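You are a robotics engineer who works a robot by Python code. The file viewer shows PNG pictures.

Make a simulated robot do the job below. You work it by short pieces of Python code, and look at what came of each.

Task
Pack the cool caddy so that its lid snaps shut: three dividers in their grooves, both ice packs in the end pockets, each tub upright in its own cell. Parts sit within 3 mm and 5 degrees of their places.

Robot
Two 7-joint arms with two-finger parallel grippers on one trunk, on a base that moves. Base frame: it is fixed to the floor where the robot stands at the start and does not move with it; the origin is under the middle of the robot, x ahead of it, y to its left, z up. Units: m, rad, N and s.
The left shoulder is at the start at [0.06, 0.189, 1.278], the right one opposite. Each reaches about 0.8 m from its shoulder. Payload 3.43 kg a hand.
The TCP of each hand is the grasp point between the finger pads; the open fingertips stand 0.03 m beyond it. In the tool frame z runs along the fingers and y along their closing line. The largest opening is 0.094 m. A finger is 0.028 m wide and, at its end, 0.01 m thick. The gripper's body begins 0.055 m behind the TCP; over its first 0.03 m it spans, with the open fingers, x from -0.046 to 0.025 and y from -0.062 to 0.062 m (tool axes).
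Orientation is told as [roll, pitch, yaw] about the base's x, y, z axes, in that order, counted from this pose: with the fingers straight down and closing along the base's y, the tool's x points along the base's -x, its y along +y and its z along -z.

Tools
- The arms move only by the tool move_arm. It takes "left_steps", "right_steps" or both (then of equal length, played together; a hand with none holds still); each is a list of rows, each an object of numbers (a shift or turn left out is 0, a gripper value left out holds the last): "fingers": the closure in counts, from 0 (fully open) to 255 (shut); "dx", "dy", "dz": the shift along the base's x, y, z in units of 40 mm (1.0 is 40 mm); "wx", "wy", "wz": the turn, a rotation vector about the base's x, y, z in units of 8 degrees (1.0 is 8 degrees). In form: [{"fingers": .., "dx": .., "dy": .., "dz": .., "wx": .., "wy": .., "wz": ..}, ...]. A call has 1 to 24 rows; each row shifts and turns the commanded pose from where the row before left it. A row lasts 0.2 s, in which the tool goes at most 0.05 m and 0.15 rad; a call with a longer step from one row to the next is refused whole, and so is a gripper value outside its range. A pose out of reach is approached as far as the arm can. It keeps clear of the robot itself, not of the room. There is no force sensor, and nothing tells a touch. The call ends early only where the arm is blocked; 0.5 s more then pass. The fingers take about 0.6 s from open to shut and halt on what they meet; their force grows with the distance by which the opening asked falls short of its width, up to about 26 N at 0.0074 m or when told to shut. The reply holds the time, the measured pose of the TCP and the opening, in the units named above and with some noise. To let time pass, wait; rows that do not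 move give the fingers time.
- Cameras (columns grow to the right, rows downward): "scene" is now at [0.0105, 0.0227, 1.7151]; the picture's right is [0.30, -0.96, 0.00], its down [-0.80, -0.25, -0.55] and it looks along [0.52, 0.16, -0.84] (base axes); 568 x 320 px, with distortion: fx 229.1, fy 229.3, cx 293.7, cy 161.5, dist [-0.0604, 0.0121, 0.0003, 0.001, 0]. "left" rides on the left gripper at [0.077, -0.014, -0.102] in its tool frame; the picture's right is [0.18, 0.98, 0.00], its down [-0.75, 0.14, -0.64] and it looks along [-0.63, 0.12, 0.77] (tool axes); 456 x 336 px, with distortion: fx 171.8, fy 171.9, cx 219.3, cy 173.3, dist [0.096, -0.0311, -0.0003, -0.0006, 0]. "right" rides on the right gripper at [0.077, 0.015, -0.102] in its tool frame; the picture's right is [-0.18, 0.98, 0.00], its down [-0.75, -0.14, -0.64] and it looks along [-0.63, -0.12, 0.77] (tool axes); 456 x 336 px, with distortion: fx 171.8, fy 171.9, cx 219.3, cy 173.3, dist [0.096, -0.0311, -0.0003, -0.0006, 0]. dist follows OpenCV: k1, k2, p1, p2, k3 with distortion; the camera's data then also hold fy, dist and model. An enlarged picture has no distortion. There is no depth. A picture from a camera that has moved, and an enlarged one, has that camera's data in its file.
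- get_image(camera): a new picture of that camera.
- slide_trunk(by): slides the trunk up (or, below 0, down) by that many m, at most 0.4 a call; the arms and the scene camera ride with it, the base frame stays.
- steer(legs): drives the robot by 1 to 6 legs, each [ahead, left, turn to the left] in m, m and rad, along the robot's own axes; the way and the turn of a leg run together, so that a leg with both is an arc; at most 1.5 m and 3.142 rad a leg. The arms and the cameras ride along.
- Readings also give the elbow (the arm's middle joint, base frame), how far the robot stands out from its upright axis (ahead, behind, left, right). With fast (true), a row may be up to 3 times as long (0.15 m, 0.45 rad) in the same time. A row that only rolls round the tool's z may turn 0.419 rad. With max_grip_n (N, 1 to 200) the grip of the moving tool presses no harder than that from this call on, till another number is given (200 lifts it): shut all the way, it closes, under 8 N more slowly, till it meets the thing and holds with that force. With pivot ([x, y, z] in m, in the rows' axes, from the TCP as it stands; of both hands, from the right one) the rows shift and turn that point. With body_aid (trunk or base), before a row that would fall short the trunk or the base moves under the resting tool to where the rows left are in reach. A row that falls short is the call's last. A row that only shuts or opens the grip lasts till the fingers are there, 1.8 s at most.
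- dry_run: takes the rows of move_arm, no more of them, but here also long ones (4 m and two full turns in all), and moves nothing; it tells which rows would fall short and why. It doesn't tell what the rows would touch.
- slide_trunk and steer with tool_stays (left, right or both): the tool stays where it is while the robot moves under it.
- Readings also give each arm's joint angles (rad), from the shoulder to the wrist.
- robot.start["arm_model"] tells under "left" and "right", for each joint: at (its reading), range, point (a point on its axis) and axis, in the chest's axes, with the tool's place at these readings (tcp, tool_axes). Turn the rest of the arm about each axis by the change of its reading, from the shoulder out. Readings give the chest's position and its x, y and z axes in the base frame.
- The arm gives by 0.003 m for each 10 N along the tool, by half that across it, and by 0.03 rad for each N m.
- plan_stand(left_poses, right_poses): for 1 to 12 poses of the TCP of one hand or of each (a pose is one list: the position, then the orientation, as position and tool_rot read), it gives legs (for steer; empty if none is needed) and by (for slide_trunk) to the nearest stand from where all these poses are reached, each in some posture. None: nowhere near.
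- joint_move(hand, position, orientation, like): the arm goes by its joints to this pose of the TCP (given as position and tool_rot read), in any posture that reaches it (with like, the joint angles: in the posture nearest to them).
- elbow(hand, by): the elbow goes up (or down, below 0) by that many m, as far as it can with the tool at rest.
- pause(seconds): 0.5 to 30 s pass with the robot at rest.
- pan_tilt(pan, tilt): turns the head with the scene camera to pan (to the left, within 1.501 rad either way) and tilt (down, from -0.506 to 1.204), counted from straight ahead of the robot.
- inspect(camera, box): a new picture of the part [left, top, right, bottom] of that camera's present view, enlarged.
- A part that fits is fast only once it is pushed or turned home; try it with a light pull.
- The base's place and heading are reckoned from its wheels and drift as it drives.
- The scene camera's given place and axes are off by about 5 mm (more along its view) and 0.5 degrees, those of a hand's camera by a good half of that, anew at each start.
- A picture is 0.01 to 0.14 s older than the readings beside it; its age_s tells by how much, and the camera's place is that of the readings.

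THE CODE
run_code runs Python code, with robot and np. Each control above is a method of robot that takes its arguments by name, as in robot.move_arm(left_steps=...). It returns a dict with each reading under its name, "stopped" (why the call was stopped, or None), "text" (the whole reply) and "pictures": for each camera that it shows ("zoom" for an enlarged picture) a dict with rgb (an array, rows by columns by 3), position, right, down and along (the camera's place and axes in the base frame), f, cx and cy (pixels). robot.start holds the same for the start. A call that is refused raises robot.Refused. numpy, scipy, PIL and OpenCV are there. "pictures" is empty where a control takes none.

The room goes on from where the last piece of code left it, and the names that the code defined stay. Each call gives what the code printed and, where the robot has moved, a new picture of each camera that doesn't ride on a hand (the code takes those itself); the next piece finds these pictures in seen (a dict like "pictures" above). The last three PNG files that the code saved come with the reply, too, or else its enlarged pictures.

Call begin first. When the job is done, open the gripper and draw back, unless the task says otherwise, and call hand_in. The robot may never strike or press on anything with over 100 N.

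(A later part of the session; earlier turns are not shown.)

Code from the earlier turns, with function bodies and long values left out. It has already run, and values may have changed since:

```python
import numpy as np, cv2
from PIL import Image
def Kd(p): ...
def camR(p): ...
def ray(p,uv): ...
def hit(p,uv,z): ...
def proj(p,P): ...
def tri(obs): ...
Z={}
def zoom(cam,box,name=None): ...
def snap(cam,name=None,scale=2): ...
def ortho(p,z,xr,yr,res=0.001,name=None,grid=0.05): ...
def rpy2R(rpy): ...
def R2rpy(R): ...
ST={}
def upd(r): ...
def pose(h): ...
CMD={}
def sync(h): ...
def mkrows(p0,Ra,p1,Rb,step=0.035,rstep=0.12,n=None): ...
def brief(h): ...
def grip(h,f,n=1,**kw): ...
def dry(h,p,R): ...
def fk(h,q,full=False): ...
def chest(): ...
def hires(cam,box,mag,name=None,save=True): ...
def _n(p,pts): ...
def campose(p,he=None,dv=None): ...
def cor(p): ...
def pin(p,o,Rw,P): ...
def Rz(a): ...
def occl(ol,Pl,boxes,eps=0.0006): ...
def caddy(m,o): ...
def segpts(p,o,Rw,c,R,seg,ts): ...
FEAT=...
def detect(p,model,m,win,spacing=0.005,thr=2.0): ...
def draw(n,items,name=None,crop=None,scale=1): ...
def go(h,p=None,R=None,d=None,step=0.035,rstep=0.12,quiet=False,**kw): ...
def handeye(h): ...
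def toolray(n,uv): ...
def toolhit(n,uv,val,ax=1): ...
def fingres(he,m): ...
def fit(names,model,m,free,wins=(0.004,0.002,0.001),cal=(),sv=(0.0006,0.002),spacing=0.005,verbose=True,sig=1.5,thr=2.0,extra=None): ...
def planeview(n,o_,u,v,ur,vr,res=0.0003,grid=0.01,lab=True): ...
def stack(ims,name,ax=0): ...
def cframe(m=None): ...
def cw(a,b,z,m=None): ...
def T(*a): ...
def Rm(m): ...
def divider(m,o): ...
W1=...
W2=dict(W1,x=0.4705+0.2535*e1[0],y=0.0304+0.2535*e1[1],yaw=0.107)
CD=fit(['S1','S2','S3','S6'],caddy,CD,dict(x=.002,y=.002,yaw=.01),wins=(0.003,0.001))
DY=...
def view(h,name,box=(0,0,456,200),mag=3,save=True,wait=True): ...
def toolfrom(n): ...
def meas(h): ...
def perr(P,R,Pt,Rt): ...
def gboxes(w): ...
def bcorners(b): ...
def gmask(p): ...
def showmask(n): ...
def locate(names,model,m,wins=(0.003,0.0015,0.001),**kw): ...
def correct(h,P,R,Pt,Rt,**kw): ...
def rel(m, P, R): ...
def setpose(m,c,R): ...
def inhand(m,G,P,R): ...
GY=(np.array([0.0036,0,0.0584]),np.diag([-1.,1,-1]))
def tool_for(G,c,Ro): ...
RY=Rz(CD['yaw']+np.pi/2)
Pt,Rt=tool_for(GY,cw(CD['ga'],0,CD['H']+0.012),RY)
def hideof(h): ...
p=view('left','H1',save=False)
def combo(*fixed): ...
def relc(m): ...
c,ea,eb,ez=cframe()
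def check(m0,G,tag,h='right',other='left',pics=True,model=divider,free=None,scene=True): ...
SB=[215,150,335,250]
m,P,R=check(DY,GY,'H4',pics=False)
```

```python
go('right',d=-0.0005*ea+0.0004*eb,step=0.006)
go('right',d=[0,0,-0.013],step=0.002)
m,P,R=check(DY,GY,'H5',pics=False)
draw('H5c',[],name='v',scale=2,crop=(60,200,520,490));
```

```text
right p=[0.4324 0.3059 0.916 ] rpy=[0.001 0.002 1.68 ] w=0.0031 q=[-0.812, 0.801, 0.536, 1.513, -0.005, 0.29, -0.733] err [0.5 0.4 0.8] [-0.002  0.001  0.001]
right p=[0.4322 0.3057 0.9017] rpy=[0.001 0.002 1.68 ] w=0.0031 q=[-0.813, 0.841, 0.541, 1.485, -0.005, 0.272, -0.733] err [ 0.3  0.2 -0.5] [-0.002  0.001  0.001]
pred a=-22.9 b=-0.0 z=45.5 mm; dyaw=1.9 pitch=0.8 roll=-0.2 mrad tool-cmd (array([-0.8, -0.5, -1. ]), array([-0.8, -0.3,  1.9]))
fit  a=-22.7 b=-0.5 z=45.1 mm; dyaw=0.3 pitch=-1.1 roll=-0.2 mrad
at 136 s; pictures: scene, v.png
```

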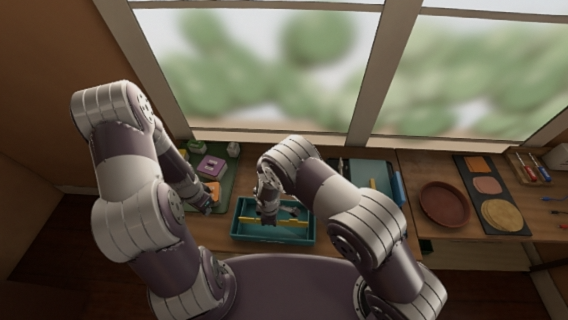

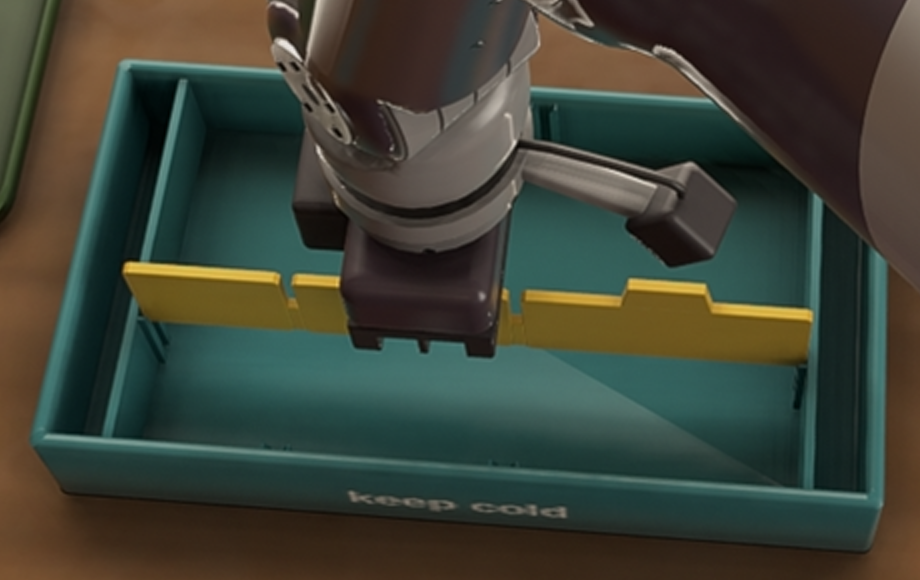

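```python
go('right',d=[0,0,-0.036],step=0.004)
m,P,R=check(DY,GY,'H6',pics=False)
go('right',d=[0,0,-0.004],step=0.001)
m,P,R=check(DY,GY,'H7',pics=False)
go('right',d=[0,0,-0.0025],step=0.001)
m,P,R=check(DY,GY,'H8',pics=False)
draw('H8c',[],name='v',scale=2,crop=(60,200,520,490));
```

```text
right p=[0.4309 0.3057 0.8662] rpy=[0.001 0.002 1.68 ] w=0.0031 q=[-0.812, 0.948, 0.546, 1.408, -0.005, 0.237, -0.731] err [-1.   0.2 -0. ] [-0.002  0.001  0.001]
pred a=-22.9 b=-0.1 z=10.5 mm; dyaw=2.0 pitch=0.7 roll=-0.1 mrad tool-cmd (array([-0.7, -0.6, -0. ]), array([-0.7, -0.2,  2. ]))
fit  a=-22.6 b=-1.3 z=10.0 mm; dyaw=-1.5 pitch=7.4 roll=0.2 mrad
right p=[0.4321 0.3051 0.8634] rpy=[0.001 0.001 1.68 ] w=0.0031 q=[-0.812, 0.956, 0.546, 1.401, -0.003, 0.234, -0.735] err [ 0.2 -0.4  1.2] [-0.001  0.001  0.001]
pred a=-22.8 b=-1.4 z=7.9 mm; dyaw=1.3 pitch=1.6 roll=1.5 mrad tool-cmd (array([-0.4, -1.8,  1.3]), array([-1.7,  1.3,  1.3]))
fit  a=-22.8 b=-1.7 z=7.9 mm; dyaw=2.3 pitch=-5.3 roll=1.3 mrad
right p=[0.4321 0.3052 0.8634] rpy=[0.001 0.001 1.68 ] w=0.0031 q=[-0.812, 0.96, 0.545, 1.398, -0.003, 0.237, -0.735] err [ 0.2 -0.3  3.7] [-0.001  0.001  0.001]
pred a=-22.8 b=-1.3 z=7.9 mm; dyaw=1.3 pitch=1.6 roll=1.2 mrad tool-cmd (array([-0.4, -1.7,  3.8]), array([-1.8,  1. ,  1.3]))
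fit  a=-22.7 b=-1.7 z=7.8 mm; dyaw=1.6 pitch=-3.9 roll=1.5 mrad
at 142 s; pictures: scene, v.png
```

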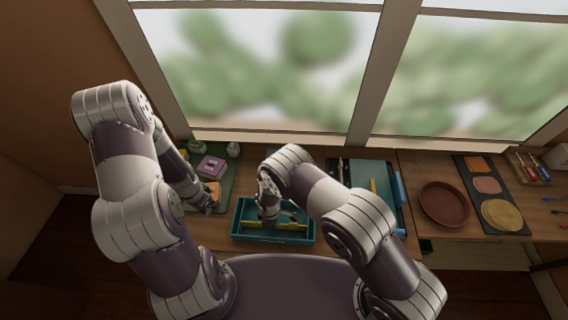

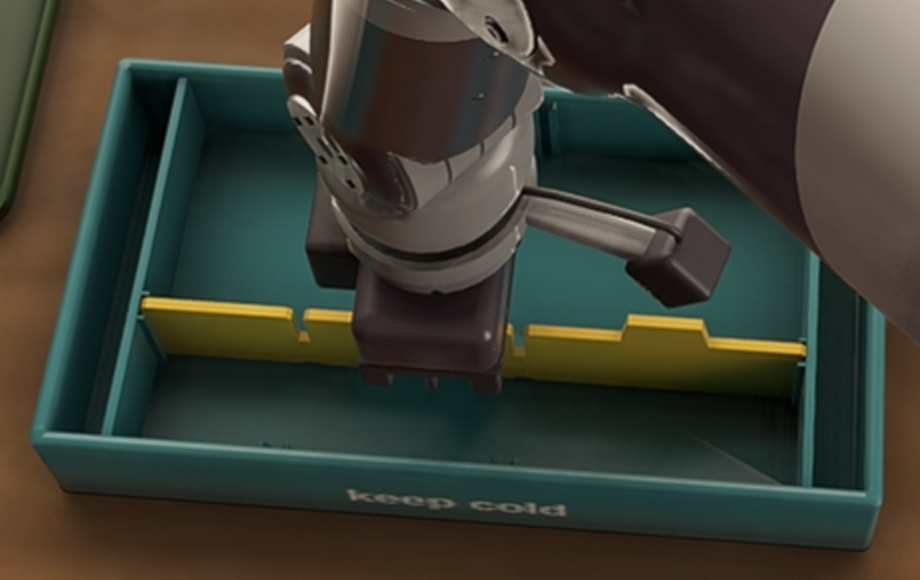

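```python
CD['zf']=0.0078
go('right',d=[0,0,0.003],step=0.002,quiet=True)
grip('right',190)
go('right',d=[0,0,0.10],step=0.025)
view('right','I1',save=False);p=view('left','I2',save=False);p['hide']=hideof('right')
CD=fit(['I1','I2'],caddy,CD,dict(x=.001,y=.001,yaw=.004),wins=(0.003,0.001))
DYs=fit(['I1','I2'],divider,m,dict(x=.002,y=.002,z=.002,yaw=.01,pitch=.005,roll=.01),wins=(0.002,0.001),sv=None,spacing=0.003);print(relc(DYs))
draw('I1',[(divider,DYs)]);
```

```text
right width 0.024 None
right p=[0.4304 0.3058 0.9618] rpy=[0.001 0.002 1.68 ] w=0.024 q=[-0.817, 0.672, 0.52, 1.588, -0.002, 0.36, -0.731] err [-1.5  0.3 -0.9] [-0.002  0.001  0.001]
x=0.4548±0.0005, y=0.3042±0.0005, yaw=0.1087±0.0014
  I1 91 med 0.02 [-0.5  0.   0.2  0.6  1.1  0.9]
  I2 182 med 0.23 [ 0.3 -0.1 -0.1 -0.8 -0.6 -0.2]
x=0.4322±0.0001, y=0.3014±0.0004, z=0.8049±0.0003, yaw=1.6801±0.0009, pitch=-0.0002±0.0034, roll=0.0019±0.0018
  I1 130 med 0.19 [-0.5  0.   0.2  0.6  1.1  0.9]
  I2 133 med 0.23 [ 0.3 -0.1 -0.1 -0.8 -0.6 -0.2]
a=-22.8 b=-0.4 z=7.6 mm; dyaw=0.6 pitch=-0.2 roll=1.9 mrad
at 145 s; pictures: scene, I1_fit.png
```

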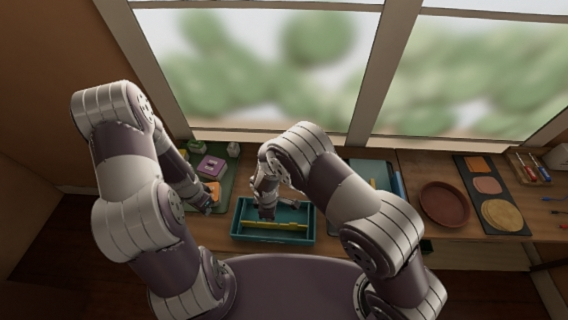

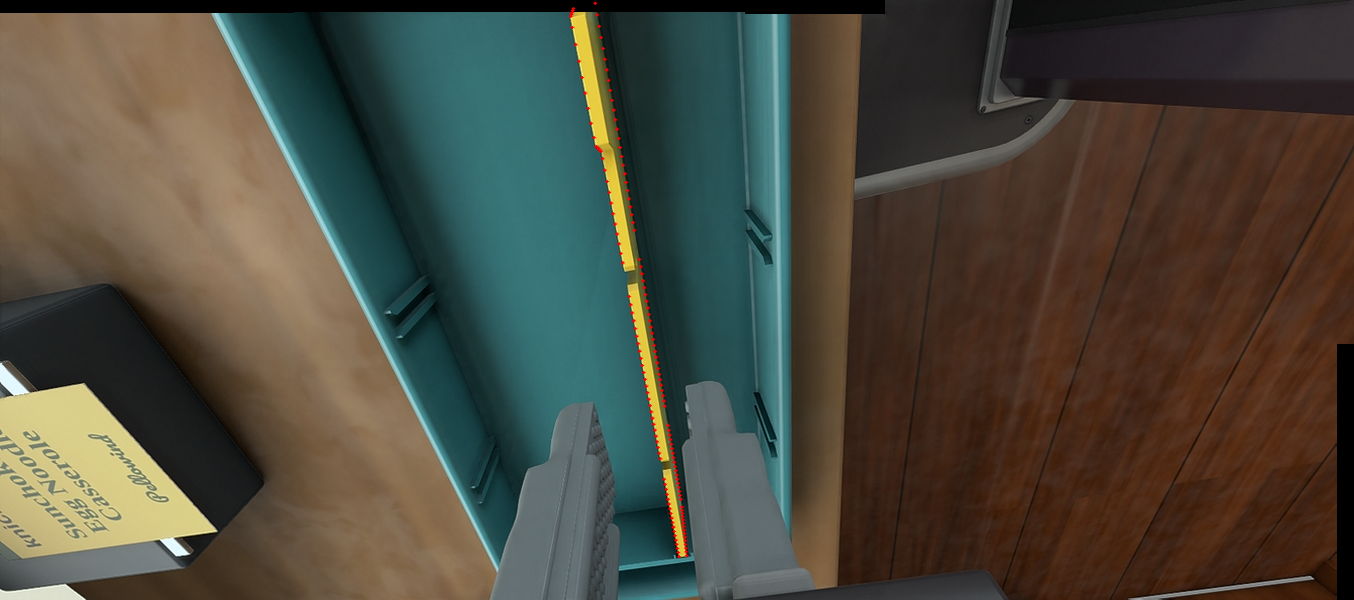

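```python
CD.update(x=0.4545,y=0.3040,yaw=0.1085)
go('left',[0.40,0.58,1.0],[0,0,-0.8],quiet=True)
go('right',[0.55,0.12,0.97],[0,0,0.6],quiet=True)
grip('right',185)
gW2=np.array([W2['x'],W2['y'],0])+0.005*Rz(W2['yaw'])[:,0]; gW2[2]=0.8046+0.0502-0.020+0.03
Rg=rpy2R([0,0,0.114])
dry('right',gW2+[0,0,0.07],Rg);dry('right',gW2,Rg)
go('right',[0.66,0.06,0.95],Rg)
dry('right',gW2+[0,0,0.07],Rg)
Image.new('RGB',(8,8)).save('n.png')
```

```text
right width 0.0262 None
every row is in reach
every row is in reach
right p=[0.6592 0.0582 0.9484] rpy=[ 0.002 -0.004  0.118] w=0.0262 q=[-0.016, 0.906, 0.382, 1.299, 0.005, 0.55, 0.026] err [-0.8 -1.8 -1.6] [ 0.002 -0.004  0.004]
every row is in reach
at 152 s; pictures: scene, n.png
```

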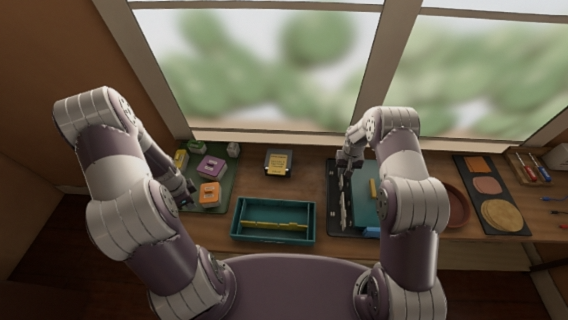

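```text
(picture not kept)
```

```python
def approach(h,model,m,g,Rg,tag,heights=(0.05,0.0),box=(80,0,380,200),spacing=0.002,**kw):
    go(h,g+[0,0,heights[0]],Rg,step=0.025,quiet=True)
    for i,z in enumerate(heights):
        view(h,f'{tag}{i}',box=box,save=False);locate([f'{tag}{i}'],model,m,spacing=spacing,**kw)
        P,R=toolfrom(f'{tag}{i}');print('at',z,perr(P,R,g+[0,0,z],Rg))
        if i+1<len(heights):
            correct(h,P,R,g+[0,0,z],Rg,step=0.01,quiet=True);go(h,d=[0,0,heights[i+1]-z],step=0.0125)
    draw(f'{tag}{i}',[(model,m)],name='v');return P,R
P,R=approach('right',divider,W2,gW2,Rg,'J',heights=(0.06,0.01),thr=5)
```

```text
_d=0.0000±1.0000
  J0 168 med 0.03 [ 0.2  0.   0.1  0.8 -0.4  1.7]
at 0.06 (array([ 0.8, -1.8, -1.5]), array([ 1.1, -0. ,  6.7]))
right p=[0.7275 0.0622 0.8735] rpy=[0.001 0.001 0.108] w=0.0262 q=[-0.002, 1.386, 0.183, 0.81, 0.002, 0.763, 0.023] err [-0.5  0.2 -2.8] [0.002 0.001 0.001]
_d=0.0000±1.0000
  J1 145 med 0.2 [-0.1  0.4  0.   0.2  0.6  2.4]
at 0.01 (array([-1.2,  0.9, -0.1]), array([ 1.2,  0.8, -2.7]))
at 156 s; pictures: scene, v.png
```

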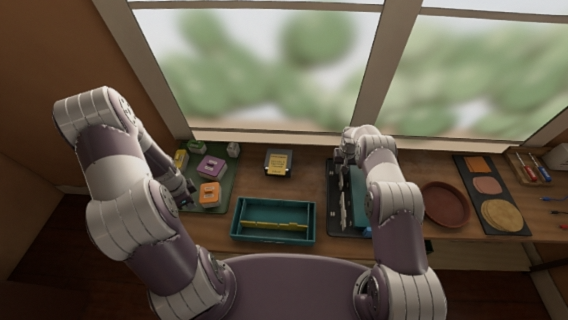

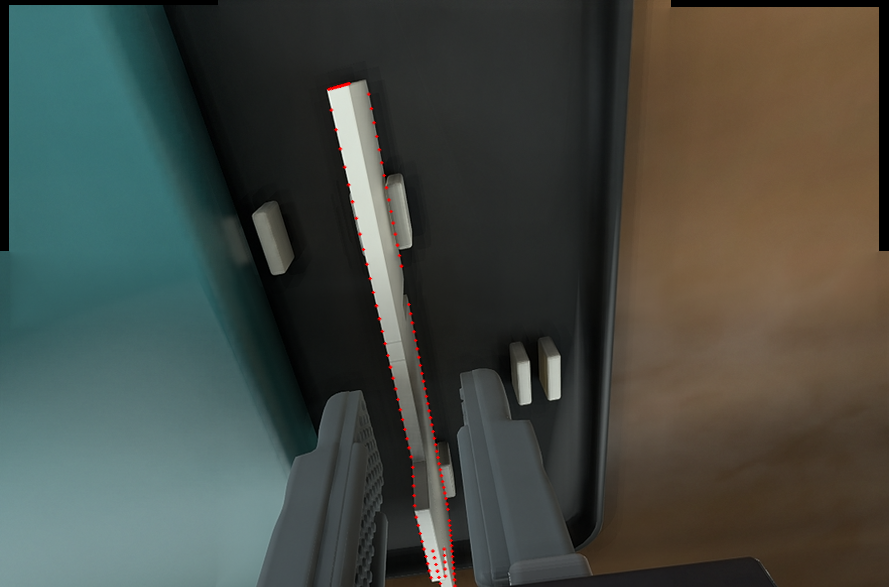

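```python
correct('right',P,R,gW2+[-0.0005,0,0],R,step=0.005)
grip('right',255)
view('right','J2',box=(80,0,380,200),save=False);locate(['J2'],divider,W2,spacing=0.002,thr=5)
P,R=toolfrom('J2');G=rel(W2,P,R);print(G)
GW2=(G[0]*[1,0,1],np.diag([-1.,1,-1]))
go('right',d=[0,0,0.03],step=0.01,quiet=True)
go('right',d=[-0.01,0,0.07],step=0.025,quiet=True)
Pt,Rt=tool_for(GW2,cw(0,CD['gb2'],CD['H']+0.012),Rz(CD['yaw']))
go('right',[0.56,0.20,0.975],Rt,quiet=True)
go('right',[Pt[0],Pt[1],0.975],Rt,quiet=True)
go('right',Pt,Rt,step=0.02)
W2['feat']='light2'
FEAT['light2']=lambda I:I[...,0]*0.6+I[...,2]*0.4
m,P,R=check(W2,GW2,'K1')
```

```text
right p=[0.7301 0.0598 0.8659] rpy=[0.001 0.    0.108] w=0.0262 q=[-0.002, 1.428, 0.169, 0.773, 0.002, 0.77, 0.023] err [ 1.4 -1.3 -0.5] [0.002 0.    0.001]
right width 0.0073 None
_d=0.0000±1.0000
  J2 73 med 0.24 [0.  0.4 0.  1.2 0.6 1.7]
(array([ 0.0047, -0.    ,  0.061 ]), array([[-1.    ,  0.0062,  0.0004],
       [ 0.0062,  1.    ,  0.    ],
       [-0.0004,  0.    , -1.    ]]))
right p=[0.4513 0.3738 0.9274] rpy=[0.001 0.001 0.108] w=0.0073 q=[-0.866, 0.932, 0.424, 1.269, 0.002, 0.517, 0.887] err [-0.5  1.3 -1.5] [ 0.001  0.001 -0.001]
pred a=-1.4 b=69.6 z=69.8 mm; dyaw=-1.1 pitch=1.0 roll=-0.8 mrad tool-cmd (array([-1.5,  1.1, -0.8]), array([-0.9,  0.9, -1.1]))
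fit  a=-2.1 b=69.4 z=69.0 mm; dyaw=2.3 pitch=2.3 roll=-0.4 mrad
at 166 s; pictures: scene, K1a_fit.png, K1b_fit.png, K1c_fit.png
```

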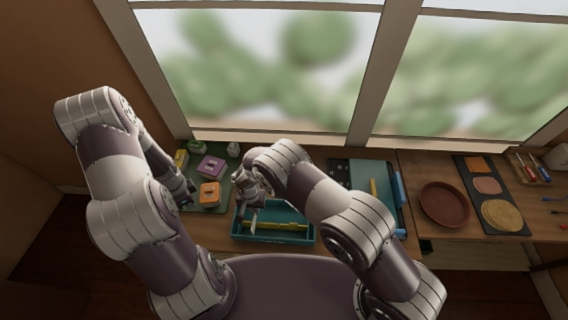

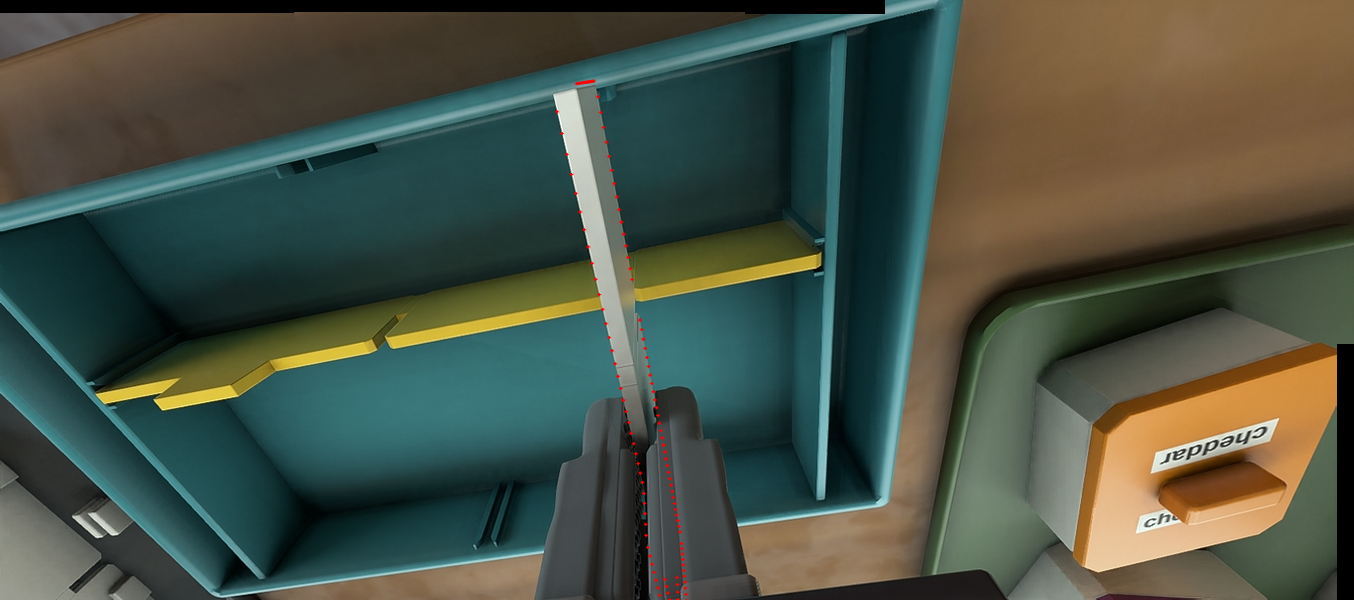

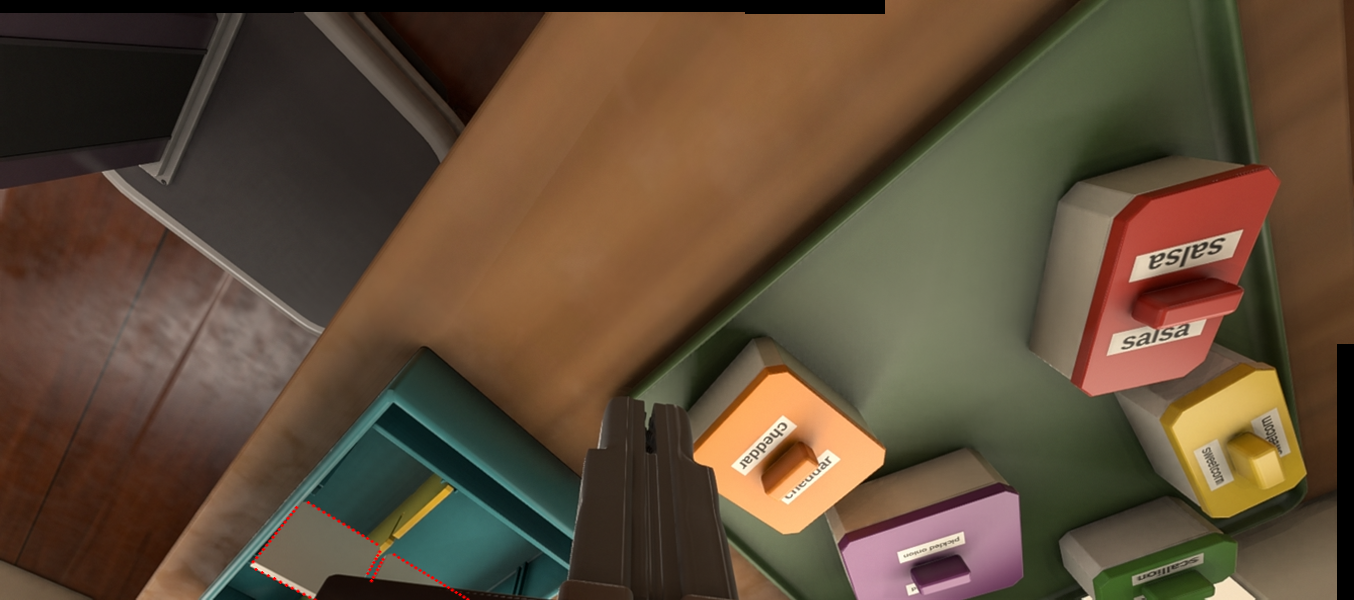

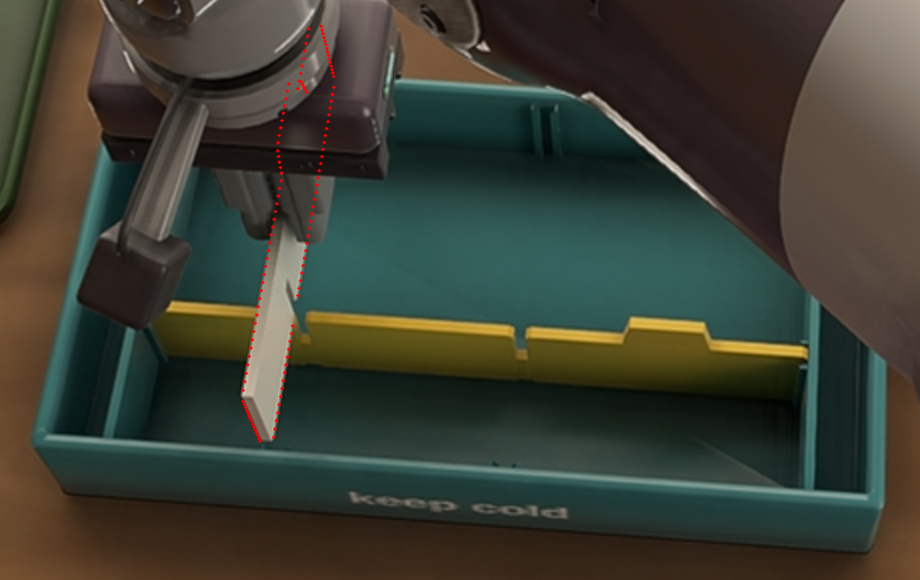

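```python
GW2=rel(m,P,R)
def show(tag,names='c',crops=None):
    ims=[]
    for k in names:
        ims.append(draw(tag+k,[],name='n',scale=1.5 if k=='c' else 0.7,crop=(60,200,520,490) if k=='c' else None))
    import os;os.remove('n.png');stack(ims,'v',1)
c,ea,eb,ez=cframe()
go('left',[0.42,0.56,1.0],[0,0,-1.2],quiet=True)
go('right',d=0.002*ea-0.001*eb+[0,0,-0.007],step=0.004)
m,P,R=check(W2,GW2,'K2',pics=False)
draw('K2b',[(divider,m)],name='v');
```

```text
right p=[0.4537 0.3711 0.9221] rpy=[0.001 0.001 0.108] w=0.0073 q=[-0.86, 0.949, 0.426, 1.257, 0.002, 0.51, 0.881] err [-0.2 -0.6  0.2] [ 0.001  0.001 -0.001]
pred a=-0.5 b=67.5 z=62.6 mm; dyaw=2.6 pitch=5.1 roll=1.2 mrad tool-cmd (array([-1.6,  0. , -0.2]), array([ 0.4,  3.9, -0.9]))
fit  a=0.3 b=67.4 z=62.2 mm; dyaw=1.7 pitch=-0.1 roll=2.7 mrad
at 168 s; pictures: scene, v.png
```

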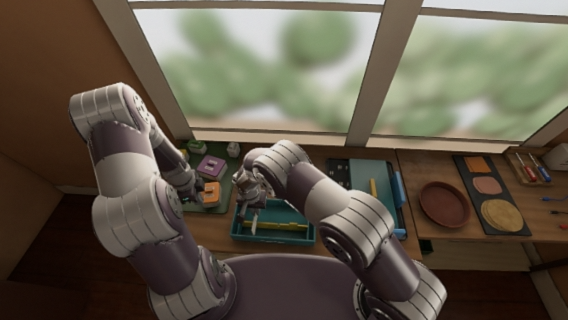

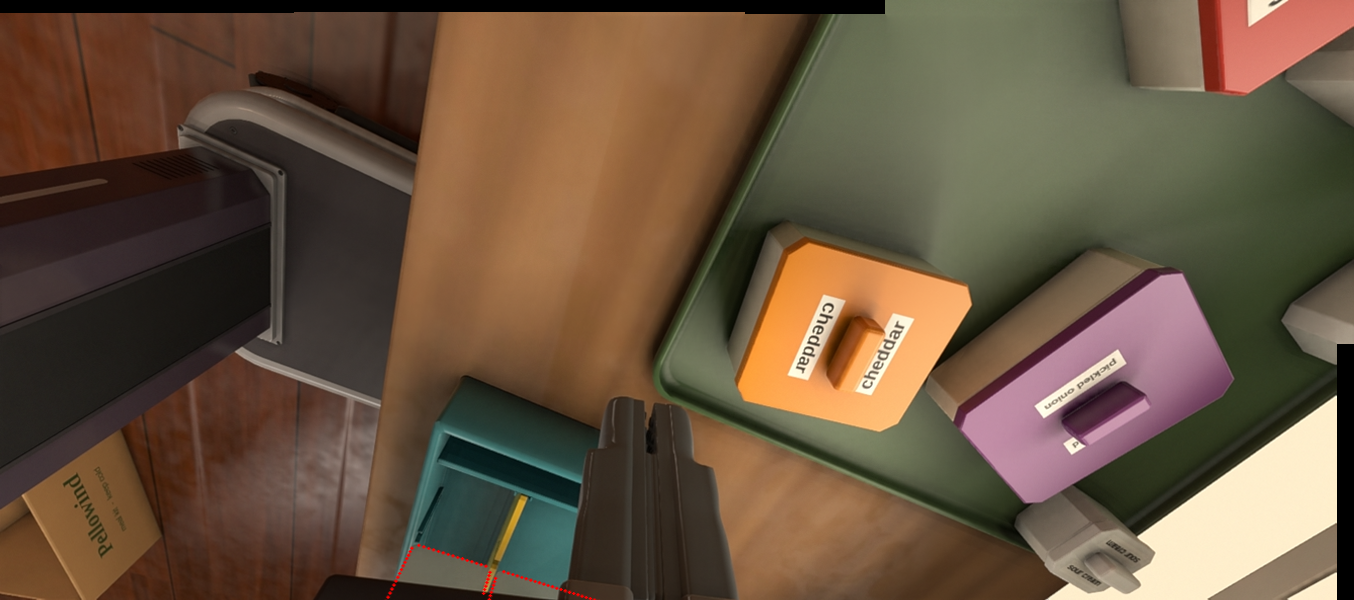

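```python
GW2=rel(m,P,R)
go('right',d=0.0006*eb-0.0002*ea,quiet=True)
go('right',d=[0,0,-0.008],step=0.0015)
m,P,R=check(W2,GW2,'K3',pics=False)
if m['z']-CD['z0']<0.0555:
    go('right',d=[0,0,-0.010],step=0.002)
    m,P,R=check(W2,GW2,'K3',pics=False)
show('K3','ac')
```

```text
right p=[0.4523 0.3724 0.9132] rpy=[0.001 0.001 0.108] w=0.0073 q=[-0.862, 0.974, 0.424, 1.239, 0.002, 0.503, 0.883] err [-1.3  0.1 -0.7] [ 0.001  0.001 -0.001]
pred a=0.1 b=68.6 z=54.0 mm; dyaw=1.6 pitch=-1.4 roll=2.5 mrad tool-cmd (array([-1.8,  0.5, -0.4]), array([ 0.3,  2.6, -0.9]))
fit  a=0.1 b=68.6 z=54.1 mm; dyaw=1.9 pitch=-0.9 roll=2.2 mrad
right p=[0.4522 0.3727 0.9026] rpy=[-0.001  0.001  0.108] w=0.0073 q=[-0.86, 1.004, 0.428, 1.222, 0.002, 0.49, 0.881] err [-1.4  0.4 -1.3] [-0.001  0.001 -0.   ]
pred a=0.4 b=67.7 z=43.1 mm; dyaw=1.3 pitch=-2.4 roll=2.2 mrad tool-cmd (array([-1.4, -0.3, -1.2]), array([ 0.2,  1.6, -1.2]))
fit  a=0.3 b=67.8 z=43.4 mm; dyaw=-0.8 pitch=0.6 roll=1.8 mrad
at 173 s; pictures: scene, v.png
```

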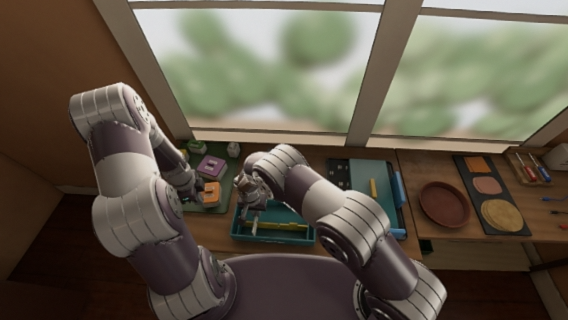

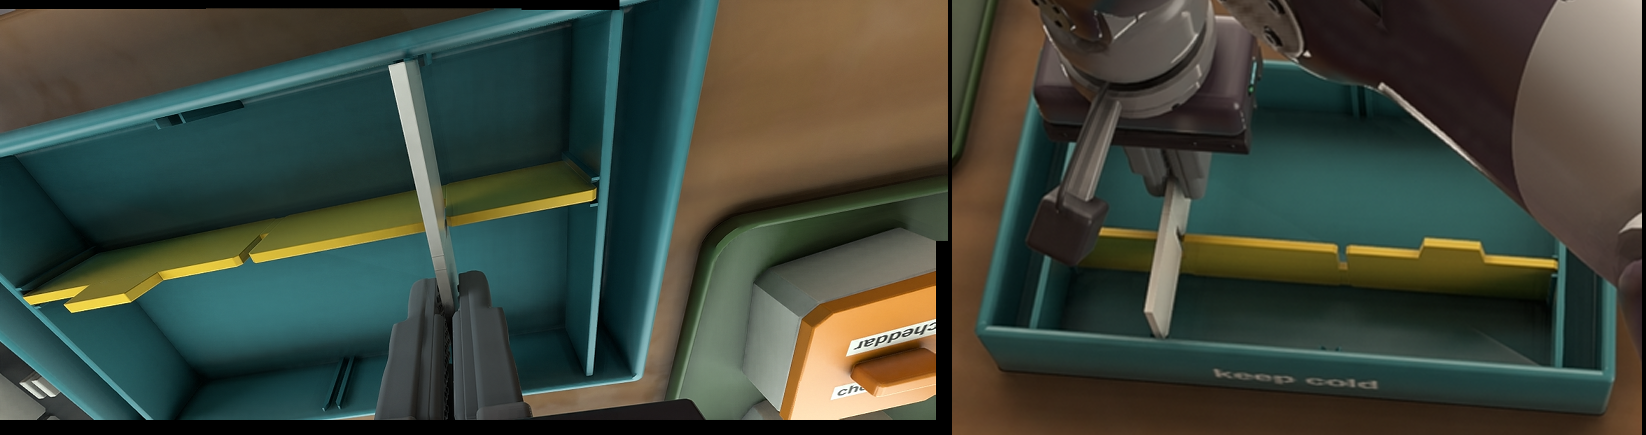

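```python
go('right',d=[0,0,-0.018],step=0.003)
m,P,R=check(W2,GW2,'K4',pics=False,other=None)
if m['z']-CD['z0']<0.0275:
    go('right',d=[0,0,-(m['z']-CD['z0']-0.0078)-0.0025],step=0.003)
    m,P,R=check(W2,GW2,'K4',pics=False,other=None)
show('K4','ac')
```

```text
right p=[0.4527 0.3728 0.8833] rpy=[0.001 0.001 0.108] w=0.0073 q=[-0.86, 1.058, 0.424, 1.182, 0.003, 0.476, 0.88] err [-0.9  0.5 -2.6] [ 0.001  0.001 -0.001]
pred a=0.6 b=67.8 z=24.8 mm; dyaw=1.5 pitch=-0.8 roll=2.5 mrad tool-cmd (array([-1.1, -0.1, -1.6]), array([ 0.3,  3.2, -1.1]))
fit  a=0.5 b=67.9 z=25.0 mm; dyaw=-0.5 pitch=3.9 roll=1.2 mrad
right p=[0.4524 0.3727 0.8661] rpy=[0.001 0.    0.108] w=0.0073 q=[-0.86, 1.117, 0.421, 1.14, 0.0, 0.464, 0.883] err [-1.2  0.4 -0. ] [ 0.001  0.    -0.   ]
pred a=0.8 b=68.5 z=6.5 mm; dyaw=1.2 pitch=-4.1 roll=1.3 mrad tool-cmd (array([-1.2,  0.6, -0.2]), array([-0.6, -0.2, -1.3]))
fit  a=-0.2 b=68.2 z=6.4 mm; dyaw=-0.4 pitch=5.3 roll=-4.7 mrad
at 177 s; pictures: scene, v.png
```

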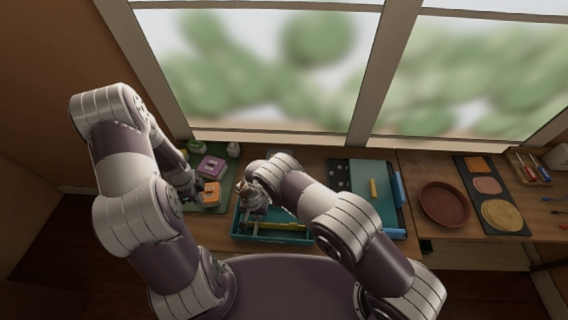

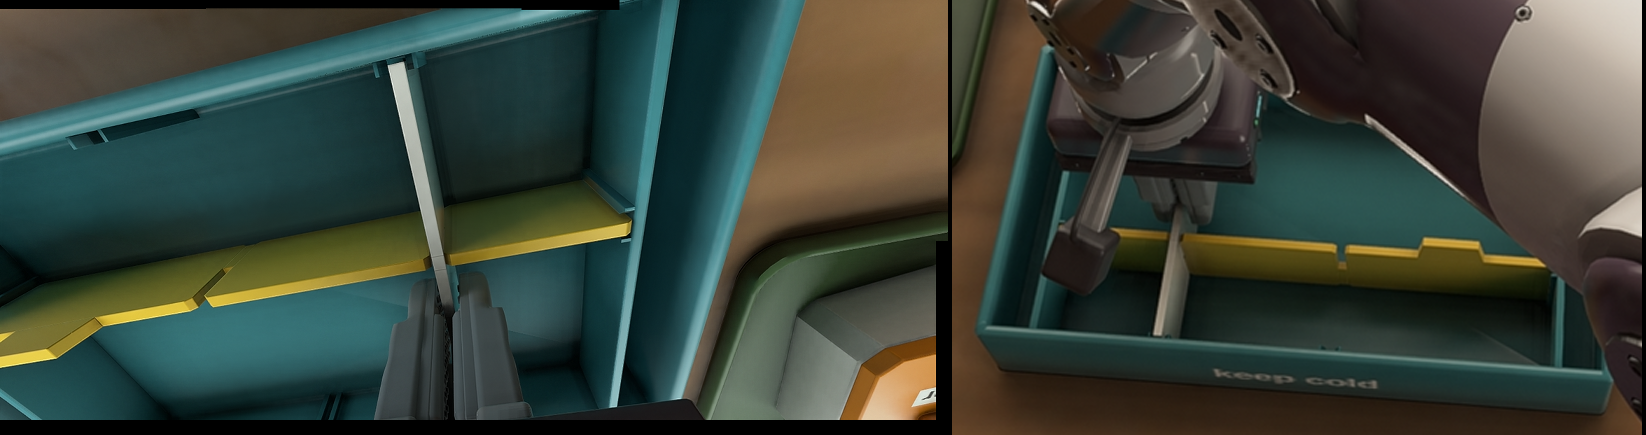

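```python
go('right',d=[0,0,-0.002],step=0.002)
go('right',d=[0,0,0.003],step=0.002,quiet=True)
grip('right',185)
go('right',d=[0,0,0.10],step=0.025,quiet=True)
view('right','K5',save=False);locate(['K5'],caddy,CD)
W2s=fit(['K5','K4c'],divider,m,dict(x=.002,y=.002,z=.002,yaw=.01,pitch=.005,roll=.01),wins=(0.002,0.001),sv=None,spacing=0.003);print(relc(W2s))
W1.update(yaw=0.114+np.pi)
gW1=np.array([W1['x'],W1['y'],0])+0.005*Rz(W1['yaw'])[:,0]; gW1[2]=0.8046+0.0502-0.020+0.03
go('right',[gW1[0],gW1[1],0.96],Rg,quiet=True)
P,R=approach('right',divider,W1,gW1,Rg,'J',heights=(0.06,0.01),thr=5)
```

```text
right p=[0.4524 0.3727 0.866 ] rpy=[0.001 0.    0.108] w=0.0073 q=[-0.86, 1.121, 0.417, 1.134, 0.002, 0.468, 0.881] err [-1.2  0.4  1.9] [ 0.001  0.    -0.   ]
right width 0.0262 None
_d=0.0000±1.0000
  K5 250 med 0.23 [ 0.   0.3 -0.   0.   0.  -0.4]
x=0.4472±0.0011, y=0.3717±0.0002, z=0.8039±0.0016, yaw=0.1087±0.0016, pitch=0.0061±0.0050, roll=0.0010±0.0026
  K5 104 med 0.12 [ 0.   0.3 -0.   0.   0.  -0.4]
  K4c 8 med 0.46 [-0.8 -3.6  5.  -4.5 -1.4 -4.2]
a=0.1 b=68.1 z=6.7 mm; dyaw=0.2 pitch=6.1 roll=1.0 mrad
_d=0.0000±1.0000
  J0 178 med 0.02 [ 0.4  0.2  0.   0.6 -0.8  2.1]
at 0.06 (array([ 0.3, -1.2, -0. ]), array([-0.2, -2.3,  6.9]))
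right p=[0.5392 0.039  0.8742] rpy=[-0.002  0.003  0.109] w=0.0262 q=[-0.014, 0.805, 0.693, 1.536, -0.007, 0.108, 0.042] err [-0.1 -0.7 -0.6] [-0.003  0.     0.002]
_d=0.0000±1.0000
  J1 149 med 0.23 [-0.  -0.2  0.2  0.9  0.1  2.3]
at 0.01 (array([-0.3,  0.4, -0.5]), array([-1.5,  2.3, -2.6]))
at 187 s; pictures: scene, v.png
```

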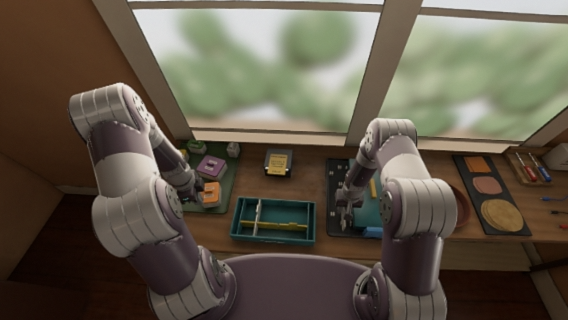

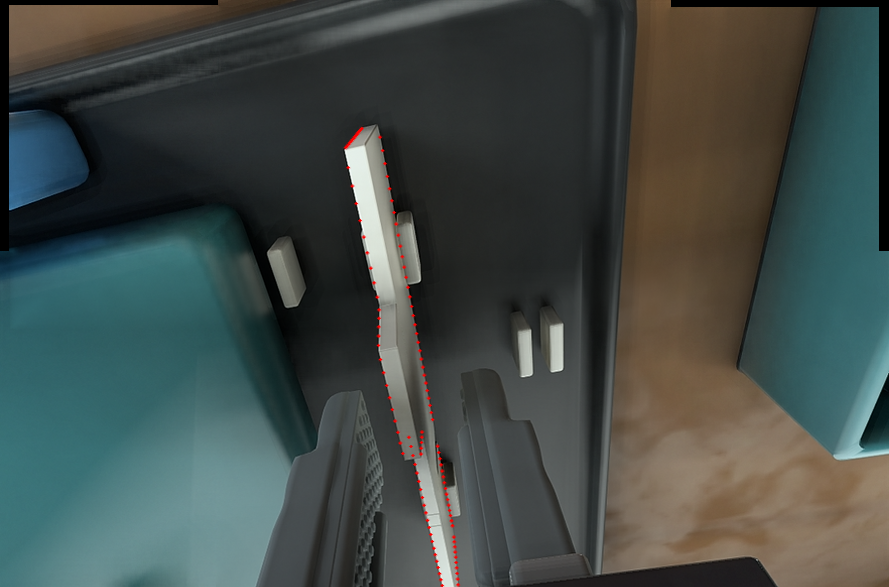

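```python
correct('right',P,R,gW1,R,step=0.005)
grip('right',255)
view('right','J2',box=(80,0,380,200),save=False);locate(['J2'],divider,W1,spacing=0.002,thr=5)
P,R=toolfrom('J2');G=rel(W1,P,R);print(G)
GW1=(G[0]*[1,0,1],np.diag([1.,-1,-1]))
go('right',d=[0,0,0.03],step=0.01,quiet=True)
go('right',d=[0,0,0.085],step=0.025,quiet=True)
Pt,Rt=tool_for(GW1,cw(0,CD['gb1'],CD['H']+0.012),Rz(CD['yaw']))
go('right',[0.52,0.20,0.98],[0,0,1.7])
go('right',[Pt[0],Pt[1],0.98],Rt)
go('right',Pt,Rt,step=0.02)
go('left',[0.43,0.50,1.0],[0,0,-1.15],quiet=True)
W1['feat']='light2'
m,P,R=check(W1,GW1,'K1')
```

```text
right p=[0.5394 0.0388 0.8639] rpy=[-0.002  0.003  0.109] w=0.0262 q=[-0.012, 0.838, 0.693, 1.51, -0.007, 0.101, 0.04] err [-0.2 -0.5 -1.4] [-0.003  0.     0.002]
right width 0.0072 None
_d=0.0000±1.0000
  J2 68 med 0.25 [-0.8 -0.4  0.   1.4  0.9  0.5]
(array([-0.0043, -0.0001,  0.0597]), array([[ 1.    , -0.0037,  0.0039],
       [-0.0037, -1.    ,  0.0005],
       [ 0.0039, -0.0005, -1.    ]]))
right p=[0.5196 0.2019 0.9801] rpy=[ 0.003 -0.004  1.701] w=0.0072 q=[-0.452, 0.578, 0.574, 1.609, 0.01, 0.38, -1.129] err [-0.4  1.9  0.1] [0.004 0.003 0.001]
right p=[0.459  0.2871 0.9797] rpy=[ 0.003 -0.004 -3.028] w=0.0072 q=[-0.726, 0.609, 0.557, 1.557, 0.002, 0.424, -2.398] err [-1.8  0.5 -0.3] [-0.003  0.004  0.005]
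right p=[0.4613 0.2881 0.927 ] rpy=[ 0.005 -0.004 -3.029] w=0.0072 q=[-0.724, 0.752, 0.586, 1.468, 0.002, 0.34, -2.398] err [ 0.5  1.5 -0.5] [-0.005  0.003  0.004]
pred a=-0.1 b=-18.0 z=69.7 mm; dyaw=-0.8 pitch=4.9 roll=-2.7 mrad tool-cmd (array([ 0.2,  0.2, -0.9]), array([-3.2,  4.6, -0.8]))
fit  a=0.0 b=-18.0 z=69.5 mm; dyaw=0.8 pitch=7.6 roll=-3.2 mrad
at 200 s; pictures: scene, K1a_fit.png, K1b_fit.png, K1c_fit.png
```

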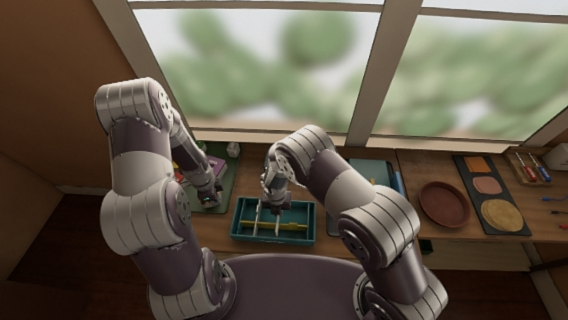

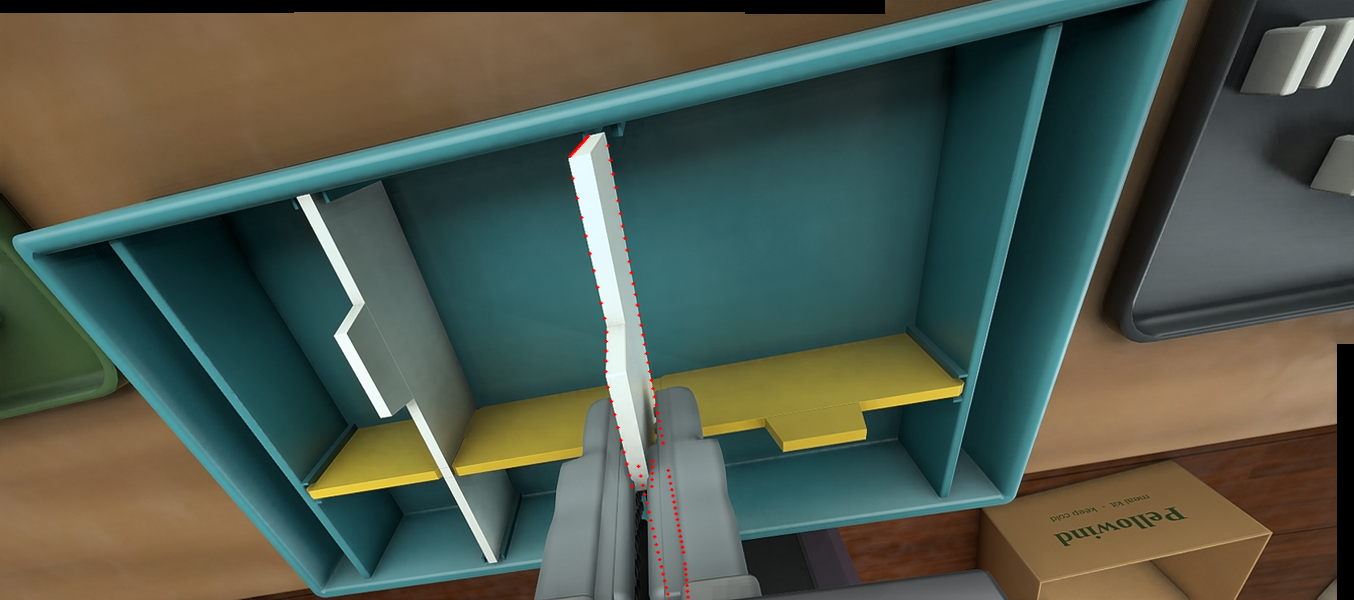

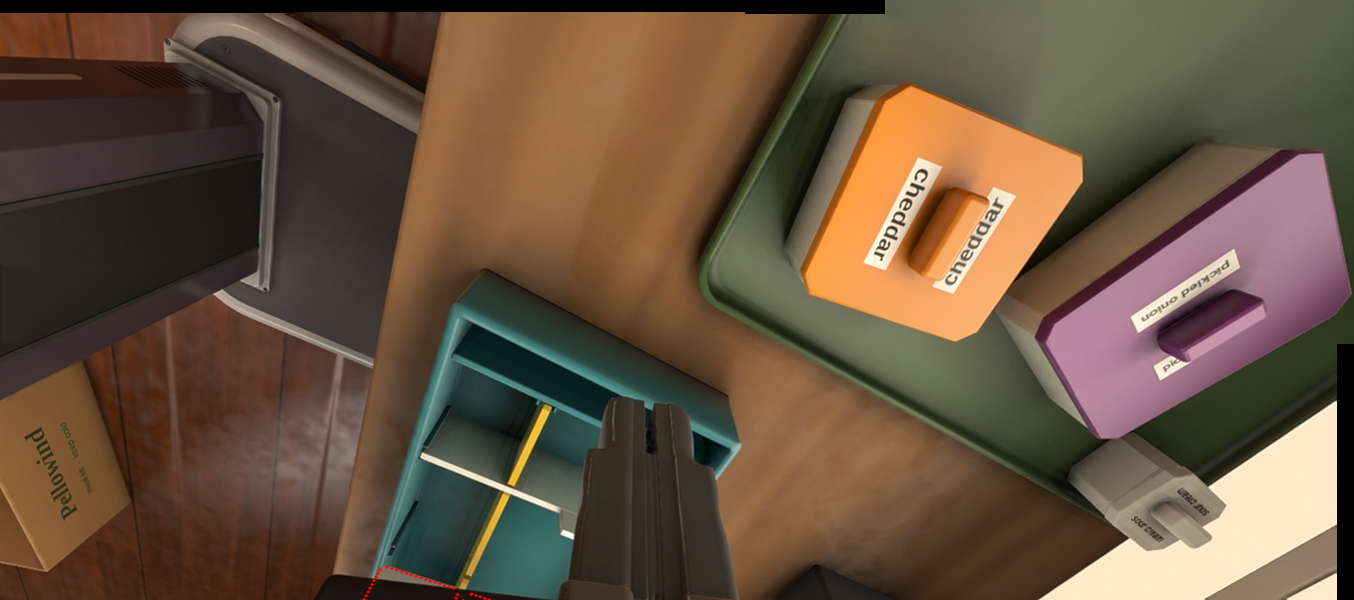

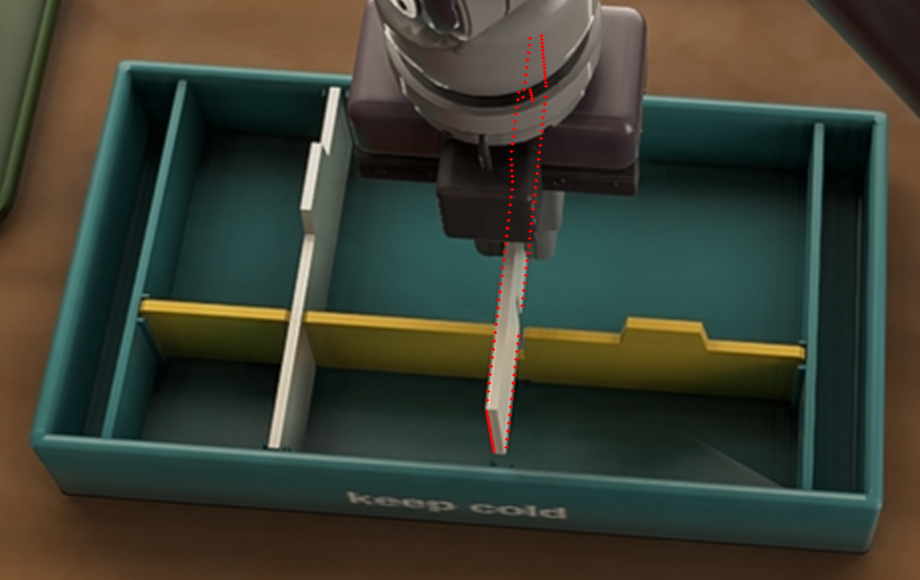

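```python
GW1=rel(m,P,R)
def zof(m): return m['z']-CD['z0']
ok=True
for zt,stp in((0.054,0.002),(0.043,0.002),(0.025,0.003),(0.0045,0.003)):
    go('right',d=[0,0,zt-zof(m)],step=stp,quiet=True)
    m,P,R=check(W1,GW1,'K3',pics=False,other=None)
    if zof(m)>max(zt,0.0078)+0.0018: print('not following');ok=False;break
show('K3','ac')
```

```text
pred a=1.1 b=-16.7 z=55.7 mm; dyaw=0.3 pitch=9.7 roll=-5.9 mrad tool-cmd (array([1.2, 1.8, 0.8]), array([-6.2,  6.4, -1.4]))
fit  a=-0.1 b=-17.0 z=55.1 mm; dyaw=6.5 pitch=25.3 roll=-7.2 mrad
pred a=3.8 b=-16.5 z=45.4 mm; dyaw=-1.4 pitch=4.5 roll=-3.8 mrad tool-cmd (array([3.6, 2.1, 2.6]), array([-3.5,  1.4, -3.1]))
fit  a=3.2 b=-17.4 z=46.6 mm; dyaw=-10.6 pitch=46.7 roll=-12.5 mrad
not following
at 204 s; pictures: scene, v.png
```

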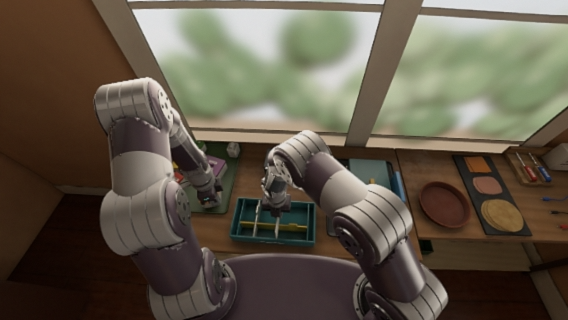

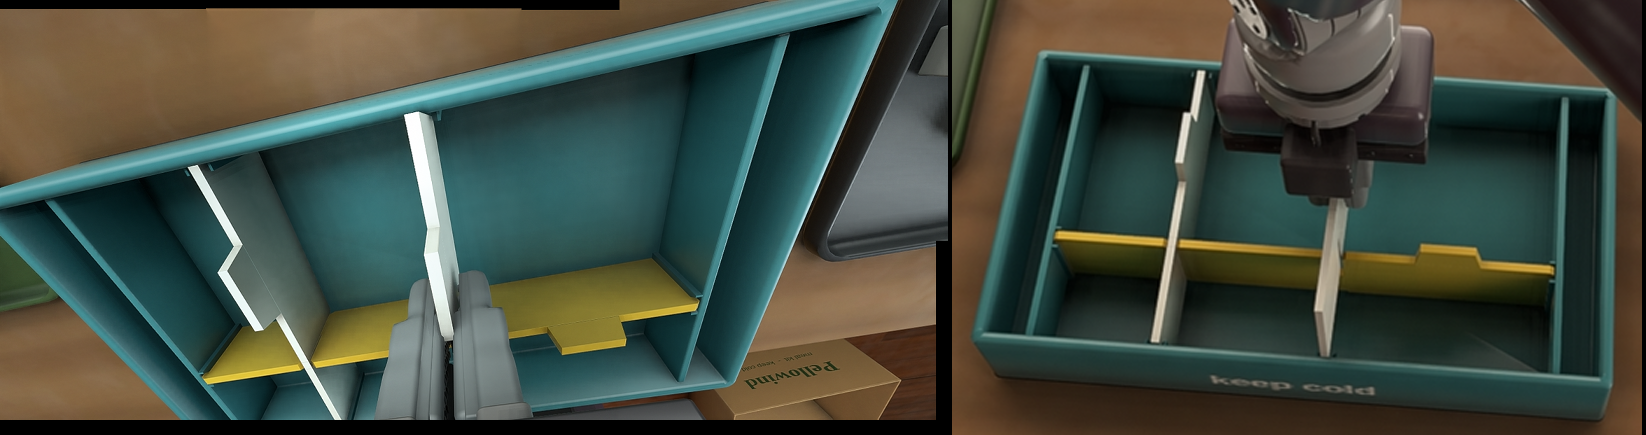

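```python
go('right',d=[0,0,0.03],step=0.005)
go('left',[0.45,0.47,0.99],Rz(-1.35)@rpy2R([0,-0.25,0]))
p=view('left','M1',save=False);p['hide']=hideof('right')
p=view('right','M2',save=False)
p=hires('scene',SB,5,'M3',save=False);p['hide']=hideof('right');p['dv']=Z['H3']['dv'].copy()
CDn=fit(['M1','M2'],caddy,CD,dict(x=.005,y=.005,yaw=.02),wins=(0.004,0.002,0.001))
P,R=toolfrom('M2');print(perr(P,R,*CMD['right']))
draw('M1',[(caddy,CDn),(divider,inhand(W1,GW1,P,R))]);draw('M2',[(caddy,CDn),(divider,inhand(W1,GW1,P,R))]);
```

```text
right p=[0.4608 0.2879 0.9303] rpy=[ 0.005 -0.005 -3.033] w=0.0072 q=[-0.726, 0.742, 0.586, 1.473, 0.002, 0.346, -2.395] err [0.  1.3 0.5] [-0.006  0.004  0.   ]
left p=[0.4509 0.4696 0.9893] rpy=[-0.002 -0.251 -1.349] w=0.0011 q=[0.361, 0.433, 0.667, 1.801, 0.675, 0.391, -2.489] err [ 0.9 -0.4 -0.7] [-0.001  0.002  0.001]
x=0.4509±0.0005, y=0.3043±0.0005, yaw=0.1095±0.0016
  M1 141 med 0.25 [-0.1  0.7 -0.3  1.2  0.2  1.1]
  M2 194 med 0.24 [ 0.2 -0.7 -0.4  0.1 -0.7 -0.6]
(array([-1.1,  1.5,  0. ]), array([-6.1,  4.5,  0.9]))
at 208 s; pictures: scene, M1_fit.png, M2_fit.png
```

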